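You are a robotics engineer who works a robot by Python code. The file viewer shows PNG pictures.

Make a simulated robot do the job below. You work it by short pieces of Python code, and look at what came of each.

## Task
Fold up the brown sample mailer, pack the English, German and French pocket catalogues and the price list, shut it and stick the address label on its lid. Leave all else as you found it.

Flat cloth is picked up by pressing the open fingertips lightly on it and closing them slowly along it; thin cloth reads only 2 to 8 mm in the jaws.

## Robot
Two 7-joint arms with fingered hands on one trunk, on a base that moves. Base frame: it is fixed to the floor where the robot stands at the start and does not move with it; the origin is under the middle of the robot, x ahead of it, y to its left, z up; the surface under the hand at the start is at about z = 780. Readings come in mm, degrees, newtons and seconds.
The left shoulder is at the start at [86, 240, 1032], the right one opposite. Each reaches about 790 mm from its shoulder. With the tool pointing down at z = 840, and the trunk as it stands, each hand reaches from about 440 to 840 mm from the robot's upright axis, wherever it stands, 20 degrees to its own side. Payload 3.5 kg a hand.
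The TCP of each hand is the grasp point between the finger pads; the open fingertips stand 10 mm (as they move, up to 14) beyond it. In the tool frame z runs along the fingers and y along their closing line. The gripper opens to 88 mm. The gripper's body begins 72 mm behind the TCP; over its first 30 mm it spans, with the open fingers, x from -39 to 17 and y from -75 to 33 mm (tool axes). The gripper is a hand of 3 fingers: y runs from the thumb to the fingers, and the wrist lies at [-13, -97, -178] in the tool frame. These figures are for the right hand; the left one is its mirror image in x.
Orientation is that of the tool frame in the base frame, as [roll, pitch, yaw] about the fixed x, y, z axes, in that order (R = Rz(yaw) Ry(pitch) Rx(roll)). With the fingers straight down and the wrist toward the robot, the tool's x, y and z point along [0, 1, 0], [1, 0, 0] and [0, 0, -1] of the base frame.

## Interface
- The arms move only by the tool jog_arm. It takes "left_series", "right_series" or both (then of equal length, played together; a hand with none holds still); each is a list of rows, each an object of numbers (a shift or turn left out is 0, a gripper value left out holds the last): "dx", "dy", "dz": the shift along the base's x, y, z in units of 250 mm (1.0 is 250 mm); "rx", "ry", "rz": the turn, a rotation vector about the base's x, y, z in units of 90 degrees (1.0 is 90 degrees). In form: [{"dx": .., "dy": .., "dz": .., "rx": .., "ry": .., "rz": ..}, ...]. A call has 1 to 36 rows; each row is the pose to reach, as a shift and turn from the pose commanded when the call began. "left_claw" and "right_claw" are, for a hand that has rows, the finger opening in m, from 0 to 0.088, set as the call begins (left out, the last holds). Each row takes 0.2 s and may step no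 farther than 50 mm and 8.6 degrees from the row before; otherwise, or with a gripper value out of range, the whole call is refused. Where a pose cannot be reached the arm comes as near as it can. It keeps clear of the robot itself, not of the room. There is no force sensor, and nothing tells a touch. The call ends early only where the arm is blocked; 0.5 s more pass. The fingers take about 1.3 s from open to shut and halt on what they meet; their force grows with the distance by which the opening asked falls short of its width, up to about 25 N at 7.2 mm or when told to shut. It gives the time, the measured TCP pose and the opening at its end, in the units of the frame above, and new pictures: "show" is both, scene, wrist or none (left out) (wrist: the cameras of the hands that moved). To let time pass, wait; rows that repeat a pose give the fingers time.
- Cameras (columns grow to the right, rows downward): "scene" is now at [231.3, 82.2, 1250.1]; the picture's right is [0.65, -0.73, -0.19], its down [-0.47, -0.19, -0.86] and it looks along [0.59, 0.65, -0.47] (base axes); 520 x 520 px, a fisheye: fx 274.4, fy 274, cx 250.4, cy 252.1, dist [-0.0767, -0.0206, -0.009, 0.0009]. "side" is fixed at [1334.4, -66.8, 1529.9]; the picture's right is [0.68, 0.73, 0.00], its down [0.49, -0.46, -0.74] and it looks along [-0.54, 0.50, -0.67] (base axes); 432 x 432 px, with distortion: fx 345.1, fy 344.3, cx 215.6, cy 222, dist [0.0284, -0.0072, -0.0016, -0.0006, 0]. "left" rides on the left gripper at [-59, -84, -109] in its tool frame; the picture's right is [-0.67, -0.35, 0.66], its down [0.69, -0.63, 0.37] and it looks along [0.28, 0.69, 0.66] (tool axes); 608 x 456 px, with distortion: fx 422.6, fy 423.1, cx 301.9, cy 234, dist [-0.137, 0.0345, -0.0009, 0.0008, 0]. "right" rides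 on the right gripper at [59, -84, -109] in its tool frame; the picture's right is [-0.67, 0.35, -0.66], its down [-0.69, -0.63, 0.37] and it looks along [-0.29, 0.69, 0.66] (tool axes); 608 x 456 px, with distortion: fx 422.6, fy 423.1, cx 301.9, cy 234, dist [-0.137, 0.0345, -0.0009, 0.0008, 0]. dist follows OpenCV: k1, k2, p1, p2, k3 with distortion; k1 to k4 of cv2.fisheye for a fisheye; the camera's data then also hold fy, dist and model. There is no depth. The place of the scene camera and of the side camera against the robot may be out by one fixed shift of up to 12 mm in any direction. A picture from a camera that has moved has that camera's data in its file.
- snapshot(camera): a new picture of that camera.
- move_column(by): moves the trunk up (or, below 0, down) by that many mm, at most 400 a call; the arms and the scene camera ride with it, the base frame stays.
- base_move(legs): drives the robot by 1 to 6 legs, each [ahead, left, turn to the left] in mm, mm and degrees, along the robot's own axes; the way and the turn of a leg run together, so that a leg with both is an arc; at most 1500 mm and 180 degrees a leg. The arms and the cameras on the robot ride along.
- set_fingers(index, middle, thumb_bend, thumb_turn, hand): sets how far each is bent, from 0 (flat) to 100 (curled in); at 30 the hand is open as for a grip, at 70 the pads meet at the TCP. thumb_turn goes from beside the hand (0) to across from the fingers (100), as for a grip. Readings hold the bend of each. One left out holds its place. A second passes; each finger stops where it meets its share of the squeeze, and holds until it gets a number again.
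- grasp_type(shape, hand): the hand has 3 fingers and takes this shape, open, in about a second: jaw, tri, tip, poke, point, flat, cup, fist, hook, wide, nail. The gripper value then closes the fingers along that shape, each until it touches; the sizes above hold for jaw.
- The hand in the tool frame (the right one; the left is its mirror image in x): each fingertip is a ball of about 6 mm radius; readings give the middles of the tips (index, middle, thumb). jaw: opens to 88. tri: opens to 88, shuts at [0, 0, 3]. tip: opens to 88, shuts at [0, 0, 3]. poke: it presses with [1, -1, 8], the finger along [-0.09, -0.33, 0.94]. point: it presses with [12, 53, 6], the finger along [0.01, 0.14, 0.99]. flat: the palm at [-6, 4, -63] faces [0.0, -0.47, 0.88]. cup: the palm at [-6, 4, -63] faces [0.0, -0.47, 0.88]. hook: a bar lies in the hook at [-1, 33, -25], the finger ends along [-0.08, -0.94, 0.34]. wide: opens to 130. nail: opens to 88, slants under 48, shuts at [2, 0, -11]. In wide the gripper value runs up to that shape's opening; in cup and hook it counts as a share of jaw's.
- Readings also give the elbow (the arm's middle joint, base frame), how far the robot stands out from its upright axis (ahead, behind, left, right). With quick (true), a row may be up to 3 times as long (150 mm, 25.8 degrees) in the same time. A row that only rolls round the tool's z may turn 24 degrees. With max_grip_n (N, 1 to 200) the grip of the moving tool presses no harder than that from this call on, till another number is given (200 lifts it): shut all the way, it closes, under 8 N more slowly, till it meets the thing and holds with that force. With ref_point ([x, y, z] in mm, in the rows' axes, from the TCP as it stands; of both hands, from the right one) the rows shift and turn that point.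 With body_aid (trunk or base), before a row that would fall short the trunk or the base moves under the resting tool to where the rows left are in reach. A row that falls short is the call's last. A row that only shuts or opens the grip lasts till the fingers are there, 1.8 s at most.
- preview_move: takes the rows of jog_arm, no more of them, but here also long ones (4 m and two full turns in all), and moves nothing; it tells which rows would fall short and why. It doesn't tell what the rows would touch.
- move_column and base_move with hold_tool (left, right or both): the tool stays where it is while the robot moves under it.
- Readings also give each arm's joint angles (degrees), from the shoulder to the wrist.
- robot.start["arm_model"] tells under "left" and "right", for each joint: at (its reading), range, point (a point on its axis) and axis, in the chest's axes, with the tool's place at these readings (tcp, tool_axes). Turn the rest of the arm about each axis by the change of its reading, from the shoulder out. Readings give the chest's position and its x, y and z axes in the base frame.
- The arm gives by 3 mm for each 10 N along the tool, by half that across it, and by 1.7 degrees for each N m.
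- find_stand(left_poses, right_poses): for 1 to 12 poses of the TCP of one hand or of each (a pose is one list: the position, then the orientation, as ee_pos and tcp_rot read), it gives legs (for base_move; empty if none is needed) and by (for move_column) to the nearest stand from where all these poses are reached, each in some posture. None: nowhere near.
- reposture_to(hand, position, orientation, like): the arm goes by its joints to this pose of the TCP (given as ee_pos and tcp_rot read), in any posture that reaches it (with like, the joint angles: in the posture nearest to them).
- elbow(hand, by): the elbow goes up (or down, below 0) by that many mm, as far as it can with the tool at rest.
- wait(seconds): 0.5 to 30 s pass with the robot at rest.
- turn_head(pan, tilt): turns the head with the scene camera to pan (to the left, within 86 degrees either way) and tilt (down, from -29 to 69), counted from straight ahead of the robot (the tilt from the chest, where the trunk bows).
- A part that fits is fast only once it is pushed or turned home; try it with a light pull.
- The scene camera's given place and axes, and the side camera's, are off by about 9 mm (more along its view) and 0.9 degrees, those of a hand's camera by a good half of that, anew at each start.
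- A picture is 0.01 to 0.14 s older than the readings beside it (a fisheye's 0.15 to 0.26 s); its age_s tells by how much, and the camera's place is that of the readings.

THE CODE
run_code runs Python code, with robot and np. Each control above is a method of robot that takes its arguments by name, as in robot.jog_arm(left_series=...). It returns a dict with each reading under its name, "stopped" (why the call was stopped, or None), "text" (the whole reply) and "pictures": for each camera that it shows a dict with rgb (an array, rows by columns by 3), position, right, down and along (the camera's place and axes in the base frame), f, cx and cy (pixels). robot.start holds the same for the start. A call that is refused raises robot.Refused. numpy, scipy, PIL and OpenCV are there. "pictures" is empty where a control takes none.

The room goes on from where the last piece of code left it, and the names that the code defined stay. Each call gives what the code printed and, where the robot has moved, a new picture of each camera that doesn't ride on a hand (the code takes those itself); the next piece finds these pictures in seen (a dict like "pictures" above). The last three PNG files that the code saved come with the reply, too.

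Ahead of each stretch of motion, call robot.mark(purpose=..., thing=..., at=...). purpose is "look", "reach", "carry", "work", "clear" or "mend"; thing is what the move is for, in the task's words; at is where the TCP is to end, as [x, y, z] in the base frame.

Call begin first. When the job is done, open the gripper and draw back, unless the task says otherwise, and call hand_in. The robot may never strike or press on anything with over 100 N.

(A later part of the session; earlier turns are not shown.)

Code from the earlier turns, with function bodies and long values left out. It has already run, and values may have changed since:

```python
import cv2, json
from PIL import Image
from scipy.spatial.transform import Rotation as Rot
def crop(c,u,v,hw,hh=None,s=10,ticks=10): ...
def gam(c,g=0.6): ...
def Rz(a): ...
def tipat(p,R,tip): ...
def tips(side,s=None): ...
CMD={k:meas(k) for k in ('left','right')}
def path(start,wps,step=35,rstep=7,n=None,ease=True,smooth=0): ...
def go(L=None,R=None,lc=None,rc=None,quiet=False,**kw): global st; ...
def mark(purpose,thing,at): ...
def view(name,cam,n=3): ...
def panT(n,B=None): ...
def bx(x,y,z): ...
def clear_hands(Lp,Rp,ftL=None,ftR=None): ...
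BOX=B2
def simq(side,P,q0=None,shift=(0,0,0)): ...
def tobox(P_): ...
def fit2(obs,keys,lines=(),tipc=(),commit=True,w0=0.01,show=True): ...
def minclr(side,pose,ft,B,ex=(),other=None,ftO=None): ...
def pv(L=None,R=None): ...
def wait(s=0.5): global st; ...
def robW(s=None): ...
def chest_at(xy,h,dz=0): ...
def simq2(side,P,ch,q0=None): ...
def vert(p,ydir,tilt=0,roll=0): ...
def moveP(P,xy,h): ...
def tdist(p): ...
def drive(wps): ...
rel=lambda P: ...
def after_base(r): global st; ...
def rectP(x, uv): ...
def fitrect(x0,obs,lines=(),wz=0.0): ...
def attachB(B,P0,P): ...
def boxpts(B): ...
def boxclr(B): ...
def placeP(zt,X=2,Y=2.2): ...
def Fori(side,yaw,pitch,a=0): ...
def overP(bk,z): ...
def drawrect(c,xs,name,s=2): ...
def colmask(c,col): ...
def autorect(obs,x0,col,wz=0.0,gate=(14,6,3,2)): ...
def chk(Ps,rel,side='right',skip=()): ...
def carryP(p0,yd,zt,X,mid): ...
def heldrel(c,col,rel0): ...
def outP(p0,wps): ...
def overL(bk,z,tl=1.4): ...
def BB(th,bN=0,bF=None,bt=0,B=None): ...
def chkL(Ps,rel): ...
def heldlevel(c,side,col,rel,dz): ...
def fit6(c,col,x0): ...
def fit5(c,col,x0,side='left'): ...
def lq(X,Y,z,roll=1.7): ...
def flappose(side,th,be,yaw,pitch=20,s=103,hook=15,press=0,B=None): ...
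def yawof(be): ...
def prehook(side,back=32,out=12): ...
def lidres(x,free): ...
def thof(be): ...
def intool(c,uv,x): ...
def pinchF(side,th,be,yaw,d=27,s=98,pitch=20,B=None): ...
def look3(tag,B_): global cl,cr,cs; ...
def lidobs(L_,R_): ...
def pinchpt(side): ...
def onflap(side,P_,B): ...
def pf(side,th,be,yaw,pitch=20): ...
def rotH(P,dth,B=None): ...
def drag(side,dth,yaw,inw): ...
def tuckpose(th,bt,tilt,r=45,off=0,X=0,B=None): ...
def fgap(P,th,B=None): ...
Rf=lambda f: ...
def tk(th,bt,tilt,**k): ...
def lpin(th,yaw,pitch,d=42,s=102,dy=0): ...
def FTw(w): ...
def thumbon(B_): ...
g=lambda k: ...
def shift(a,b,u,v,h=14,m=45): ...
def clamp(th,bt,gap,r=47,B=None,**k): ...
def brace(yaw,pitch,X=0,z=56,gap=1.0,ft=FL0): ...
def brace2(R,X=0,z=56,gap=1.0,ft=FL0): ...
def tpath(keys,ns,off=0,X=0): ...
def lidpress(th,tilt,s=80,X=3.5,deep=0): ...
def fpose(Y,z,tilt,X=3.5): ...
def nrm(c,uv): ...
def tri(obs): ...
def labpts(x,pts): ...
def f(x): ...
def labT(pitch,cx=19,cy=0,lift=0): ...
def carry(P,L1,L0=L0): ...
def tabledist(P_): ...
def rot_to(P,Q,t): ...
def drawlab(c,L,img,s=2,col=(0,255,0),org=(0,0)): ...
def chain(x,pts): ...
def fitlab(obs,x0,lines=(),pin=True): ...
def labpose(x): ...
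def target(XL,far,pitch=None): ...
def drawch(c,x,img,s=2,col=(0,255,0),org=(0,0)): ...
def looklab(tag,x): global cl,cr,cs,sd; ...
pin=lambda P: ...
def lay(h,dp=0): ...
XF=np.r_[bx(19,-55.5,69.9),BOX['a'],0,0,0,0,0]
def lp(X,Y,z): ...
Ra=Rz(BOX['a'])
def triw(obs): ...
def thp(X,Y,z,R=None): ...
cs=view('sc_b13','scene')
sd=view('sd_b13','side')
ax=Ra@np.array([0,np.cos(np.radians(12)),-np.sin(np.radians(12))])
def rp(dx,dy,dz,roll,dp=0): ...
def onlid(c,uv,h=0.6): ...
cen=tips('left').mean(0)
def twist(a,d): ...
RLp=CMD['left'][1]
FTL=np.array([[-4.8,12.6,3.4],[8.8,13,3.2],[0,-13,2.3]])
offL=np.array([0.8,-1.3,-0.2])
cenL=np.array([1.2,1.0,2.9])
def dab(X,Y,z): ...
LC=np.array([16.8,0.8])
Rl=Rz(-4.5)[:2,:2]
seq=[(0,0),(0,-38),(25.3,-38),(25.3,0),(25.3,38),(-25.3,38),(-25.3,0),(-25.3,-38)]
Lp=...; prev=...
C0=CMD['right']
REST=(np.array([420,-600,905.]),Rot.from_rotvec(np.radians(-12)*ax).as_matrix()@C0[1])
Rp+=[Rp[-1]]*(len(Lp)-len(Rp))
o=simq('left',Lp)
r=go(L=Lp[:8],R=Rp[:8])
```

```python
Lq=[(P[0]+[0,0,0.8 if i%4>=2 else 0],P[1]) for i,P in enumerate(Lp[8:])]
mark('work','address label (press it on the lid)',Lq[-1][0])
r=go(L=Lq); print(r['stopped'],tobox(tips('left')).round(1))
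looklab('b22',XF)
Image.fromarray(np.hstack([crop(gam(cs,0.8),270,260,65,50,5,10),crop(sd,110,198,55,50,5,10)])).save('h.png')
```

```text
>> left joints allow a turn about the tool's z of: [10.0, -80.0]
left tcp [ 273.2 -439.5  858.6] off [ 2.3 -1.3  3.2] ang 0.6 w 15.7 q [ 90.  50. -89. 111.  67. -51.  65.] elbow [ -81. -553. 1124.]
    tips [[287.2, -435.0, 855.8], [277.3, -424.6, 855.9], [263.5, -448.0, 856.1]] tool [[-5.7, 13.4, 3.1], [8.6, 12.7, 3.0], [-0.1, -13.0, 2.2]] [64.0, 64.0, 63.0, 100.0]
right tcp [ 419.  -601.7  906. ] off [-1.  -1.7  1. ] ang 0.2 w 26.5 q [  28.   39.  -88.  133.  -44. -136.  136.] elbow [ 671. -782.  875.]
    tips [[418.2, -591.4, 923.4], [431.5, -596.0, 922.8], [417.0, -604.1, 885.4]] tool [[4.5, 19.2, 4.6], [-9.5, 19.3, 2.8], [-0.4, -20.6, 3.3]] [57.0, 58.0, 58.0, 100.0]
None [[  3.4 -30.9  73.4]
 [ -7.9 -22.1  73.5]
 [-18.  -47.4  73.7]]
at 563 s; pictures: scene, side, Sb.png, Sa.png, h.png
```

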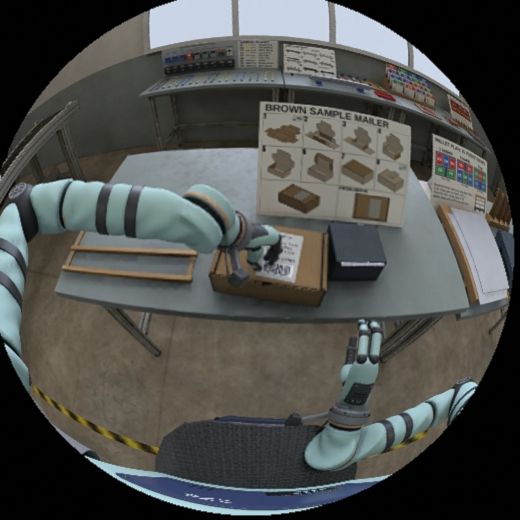

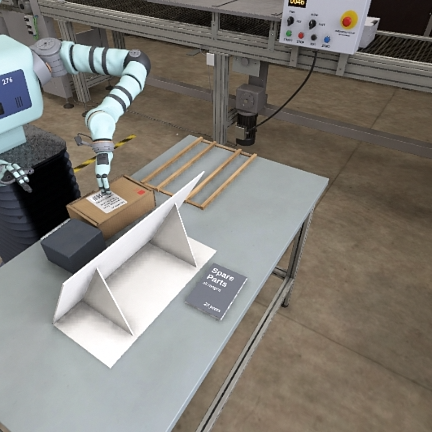

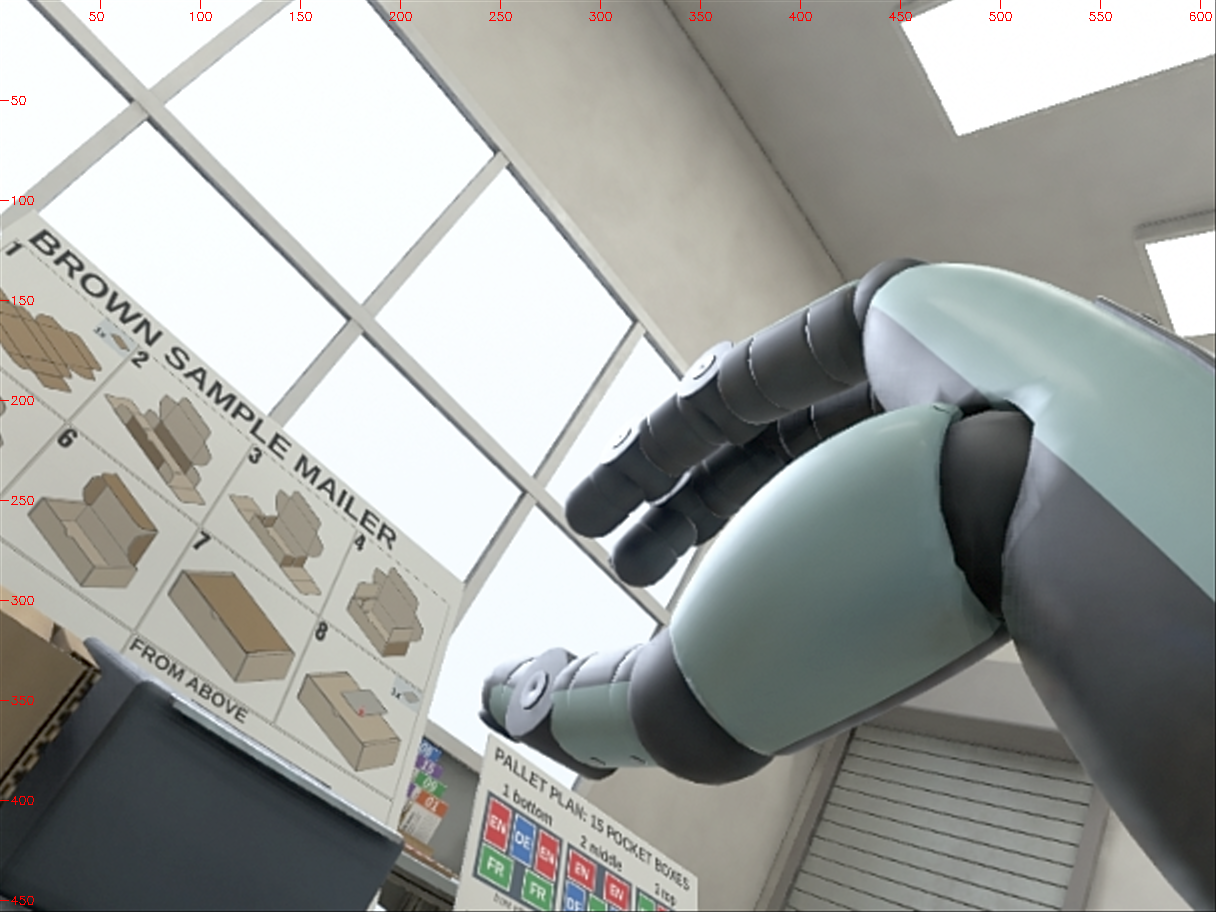

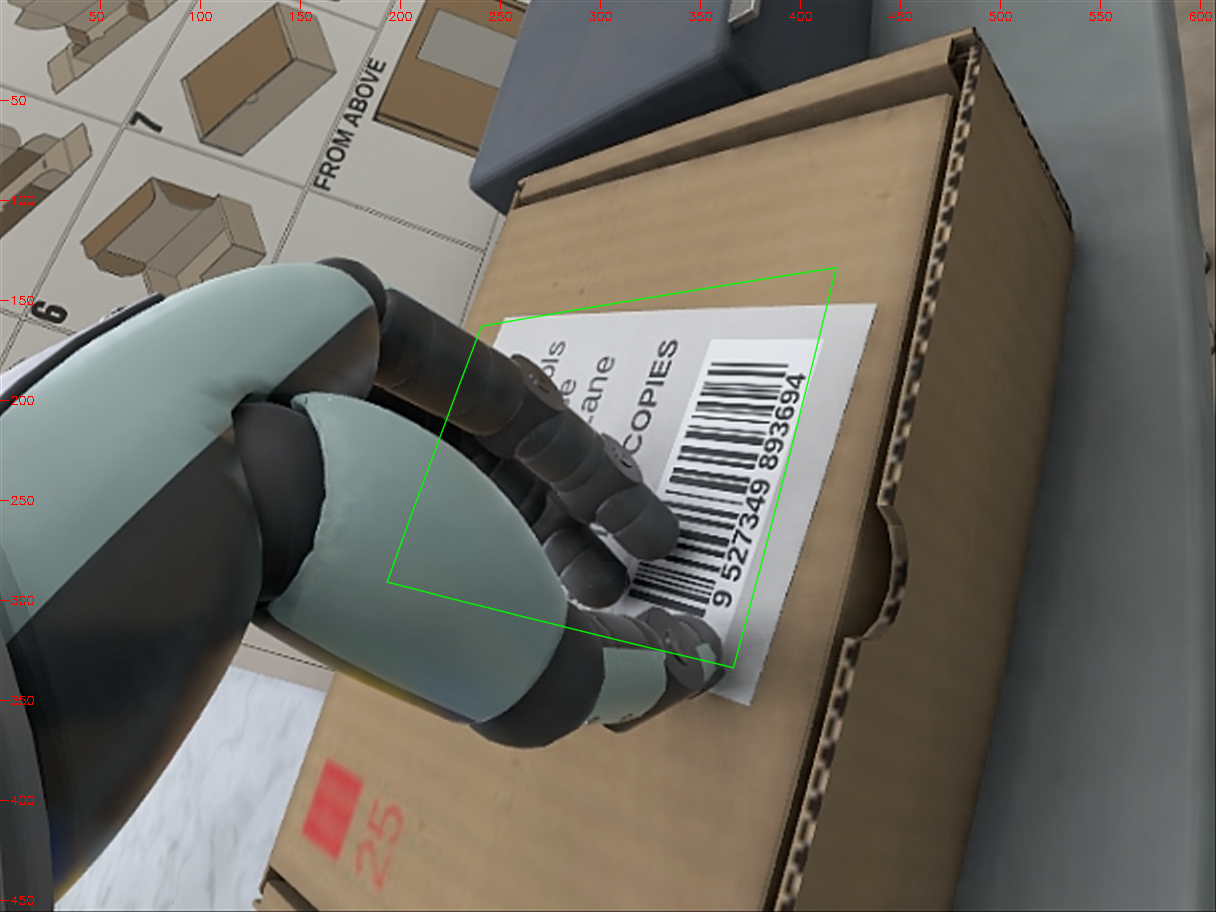

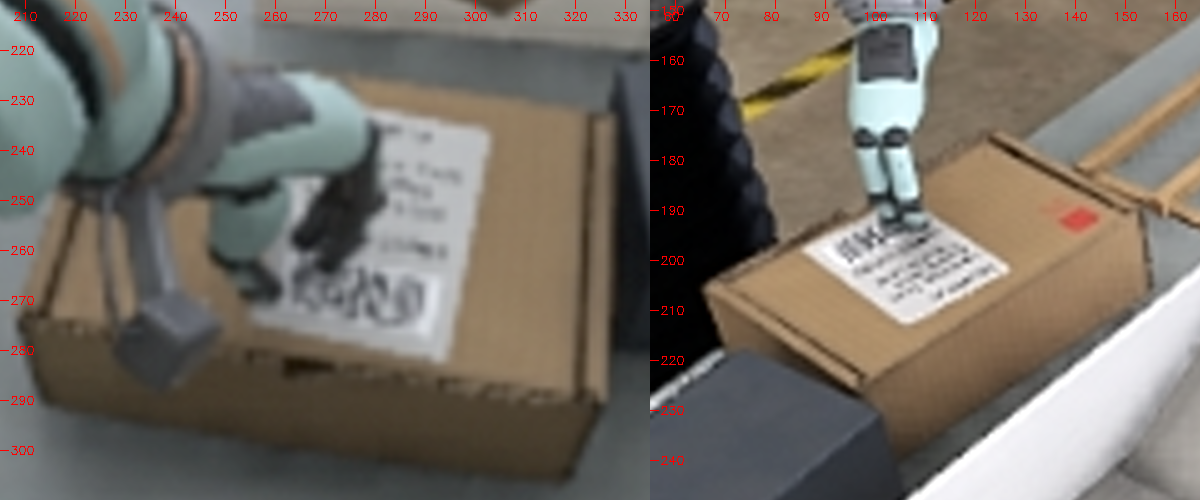

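```python
C0=CMD['left']
LR=(bx(-150,-70,200),C0[1])
mark('clear','address label',LR[0])
r=go(L=[(C0[0]+[0,0,7],C0[1]),(C0[0]+Ra@[-4,0,24],C0[1])],quiet=True)
Lp=path(CMD['left'],[(bx(-60,-45,150),C0[1]),LR],step=35,smooth=0.8)
Rp=path(CMD['right'],[(CMD['right'][0]+[15,-10,15],CMD['right'][1])],n=len(Lp))
print(pv(L=Lp,R=Rp))
r=go(L=Lp,R=Rp,lc=80,rc=80); print(r['stopped'])
r=wait(2.0)
cl=view('l_end','left'); Image.fromarray(crop(gam(cl,0.8),304,228,304,228,2,50)).save('Sa.png')
cs=view('sc_end','scene'); sd=view('sd_end','side'); Image.fromarray(np.hstack([crop(gam(cs,0.8),270,260,65,50,5,10),crop(sd,110,198,55,50,5,10)])).save('h.png')
```

```text
>> left joints allow a turn about the tool's z of: [130.0, -80.0]
every row is in reach
  >> left joints allow a turn about the tool's z of: [80.0, -140.0]
  >> right joints allow a turn about the tool's z of: [70.0, -30.0]
left tcp [ 130.9 -451.6  982.4] off [ 1.3 -1.7  0. ] ang 0.6 w 80.7 q [100.  83. -84. 124. 100. -50.  35.] elbow [-193. -661. 1206.]
    tips [[168.5, -425.2, 979.7], [160.1, -415.1, 980.8], [95.2, -482.1, 979.3]] tool [[-4.5, 45.7, 3.8], [8.6, 45.9, 2.7], [0.2, -47.0, 2.0]] [33.0, 34.0, 33.0, 97.0]
right tcp [ 435.2 -610.4  919.5] off [ 0.2 -0.4 -0.5] ang 0.3 w 78.4 q [  28.   43.  -90.  138.  -44. -138.  136.] elbow [ 688. -783.  884.]
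    tips [[437.3, -595.3, 963.0], [451.2, -596.4, 961.4], [429.1, -620.1, 874.1]] tool [[5.0, 45.8, 2.3], [-8.9, 45.9, 4.2], [0.0, -46.8, 2.6]] [34.0, 33.0, 35.0, 98.0]
None
at 568 s; pictures: scene, side, Sa.png, h.png
```

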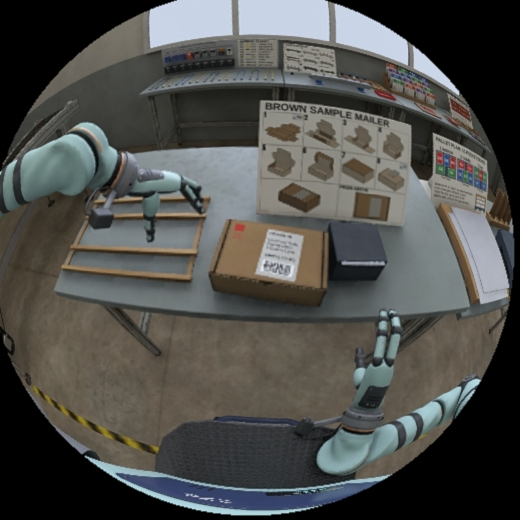

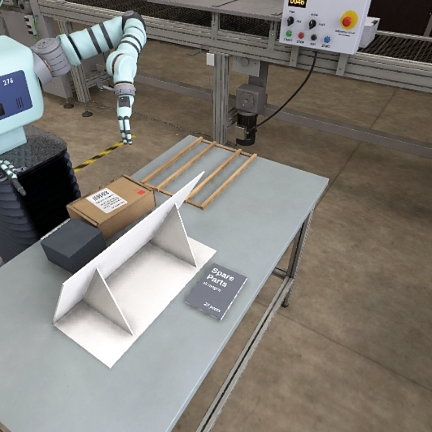

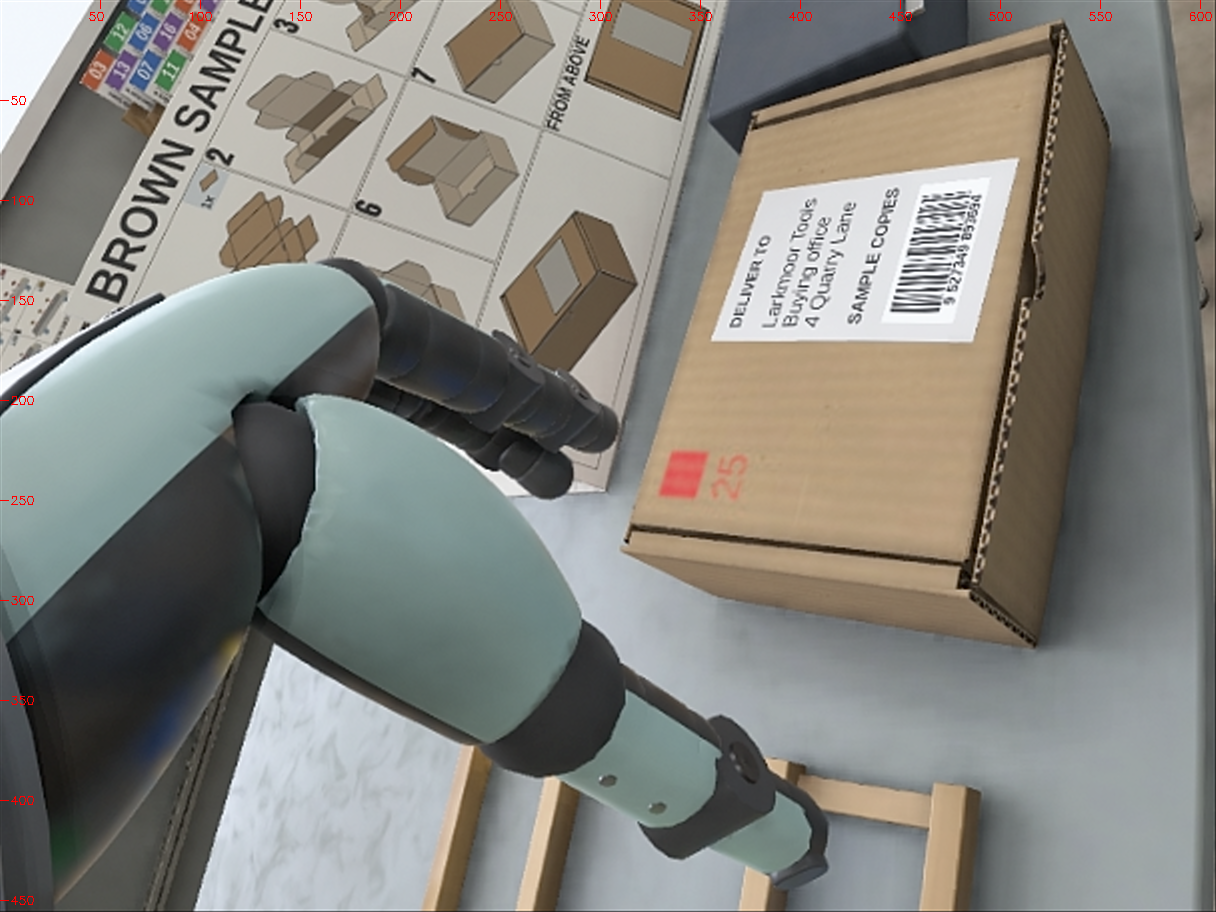

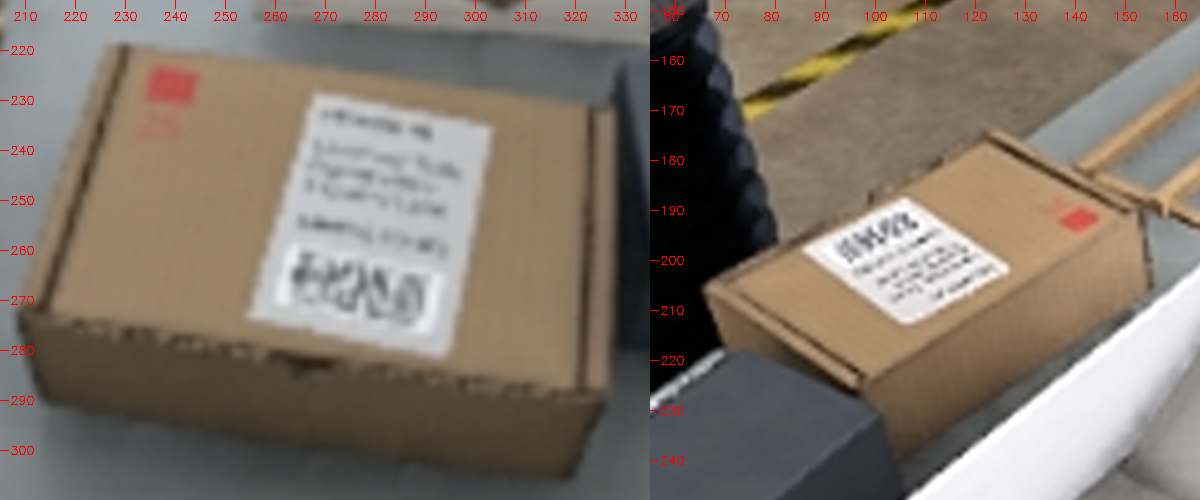

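```python
obs=[(cl,('lid',(99.5,280.8),-2),(525,27)),(cl,('lid',(-99.5,280.8),-2),(483,281)),(cl,('lid',(-99.5,141.3),-2),(316,263)),(cl,('lid',(99.5,141.3),-2),(376,63.5)),(cl,('outN',(-180.2,72.5),-2),(310.5,274.5)),(cl,('outN',(-180.2,-72.5),-2),(484,295)),(cl,('outN',(-109.7,-72.5),-2),(517,323)),(cl,('outF',(180.2,-72.5),-2),(530,10.5))]
B=fit2(obs,['x','y','a','back','lid','dz'],commit=True); print('theta',B['back']+B['lid']-90)
T=panT('lid')
for uv in ((355.5,170),(382,95.5),(509.5,79),(487,170.5)):
    q=(bx(*onlid(cl,uv))-T[:3,3])@T[:3,:3]; print('label corner on lid: X',q[0].round(1),'from hinge',(q[1]-141.3).round(1))
a=np.asarray(robot.start['pictures']['side']['rgb']); b=np.asarray(sd['rgb'])
Image.fromarray(cv2.resize(np.hstack([a[110:400,20:340],b[110:400,20:340]]),None,fx=2,fy=2,interpolation=cv2.INTER_CUBIC)).save('h.png')
```

```text
{'x': 288.2, 'y': -405.4, 'a': -9.1, 'back': 90.9, 'lid': 90.9, 'dz': -1.1} resid [[0.7, -0.1], [0.9, -1.4], [-0.6, -2.2], [-1.1, 1.9], [-0.6, -0.9], [-0.8, 1.2], [1.3, 0.9], [-0.1, 0.7]] []
theta 91.79432806029607
label corner on lid: X -16.5 from hinge 14.3
label corner on lid: X 59.2 from hinge 19.7
label corner on lid: X 50.7 from hinge 133.1
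label corner on lid: X -24.4 from hinge 128.1
at 568 s; pictures: h.png
```

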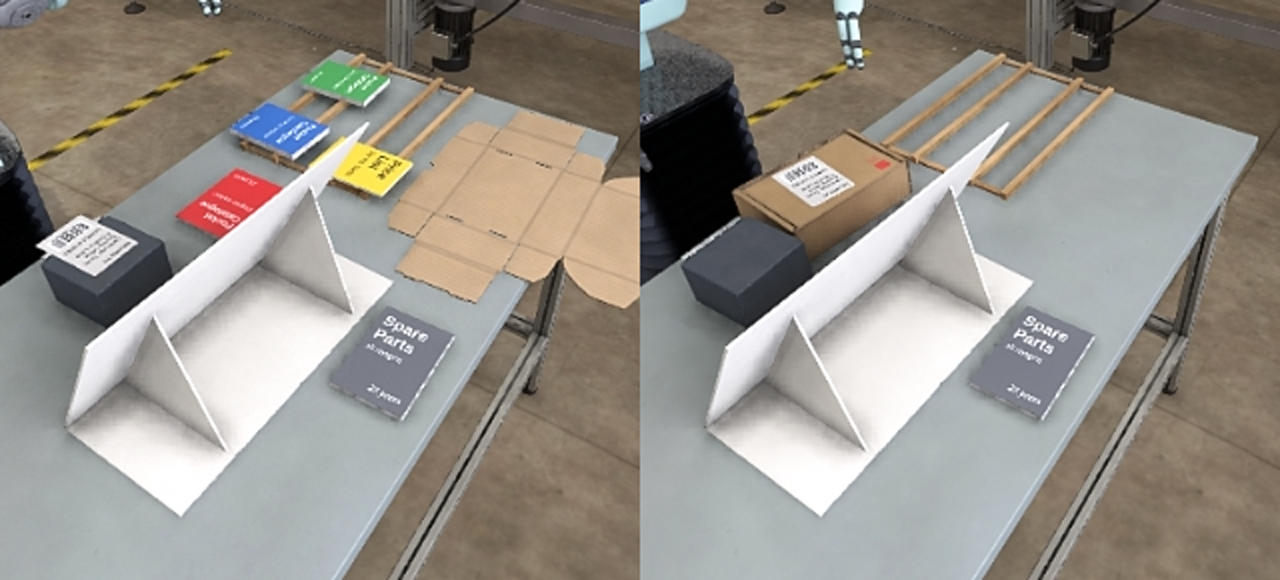

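Request:
hand_in()

```text
Handed in.
```

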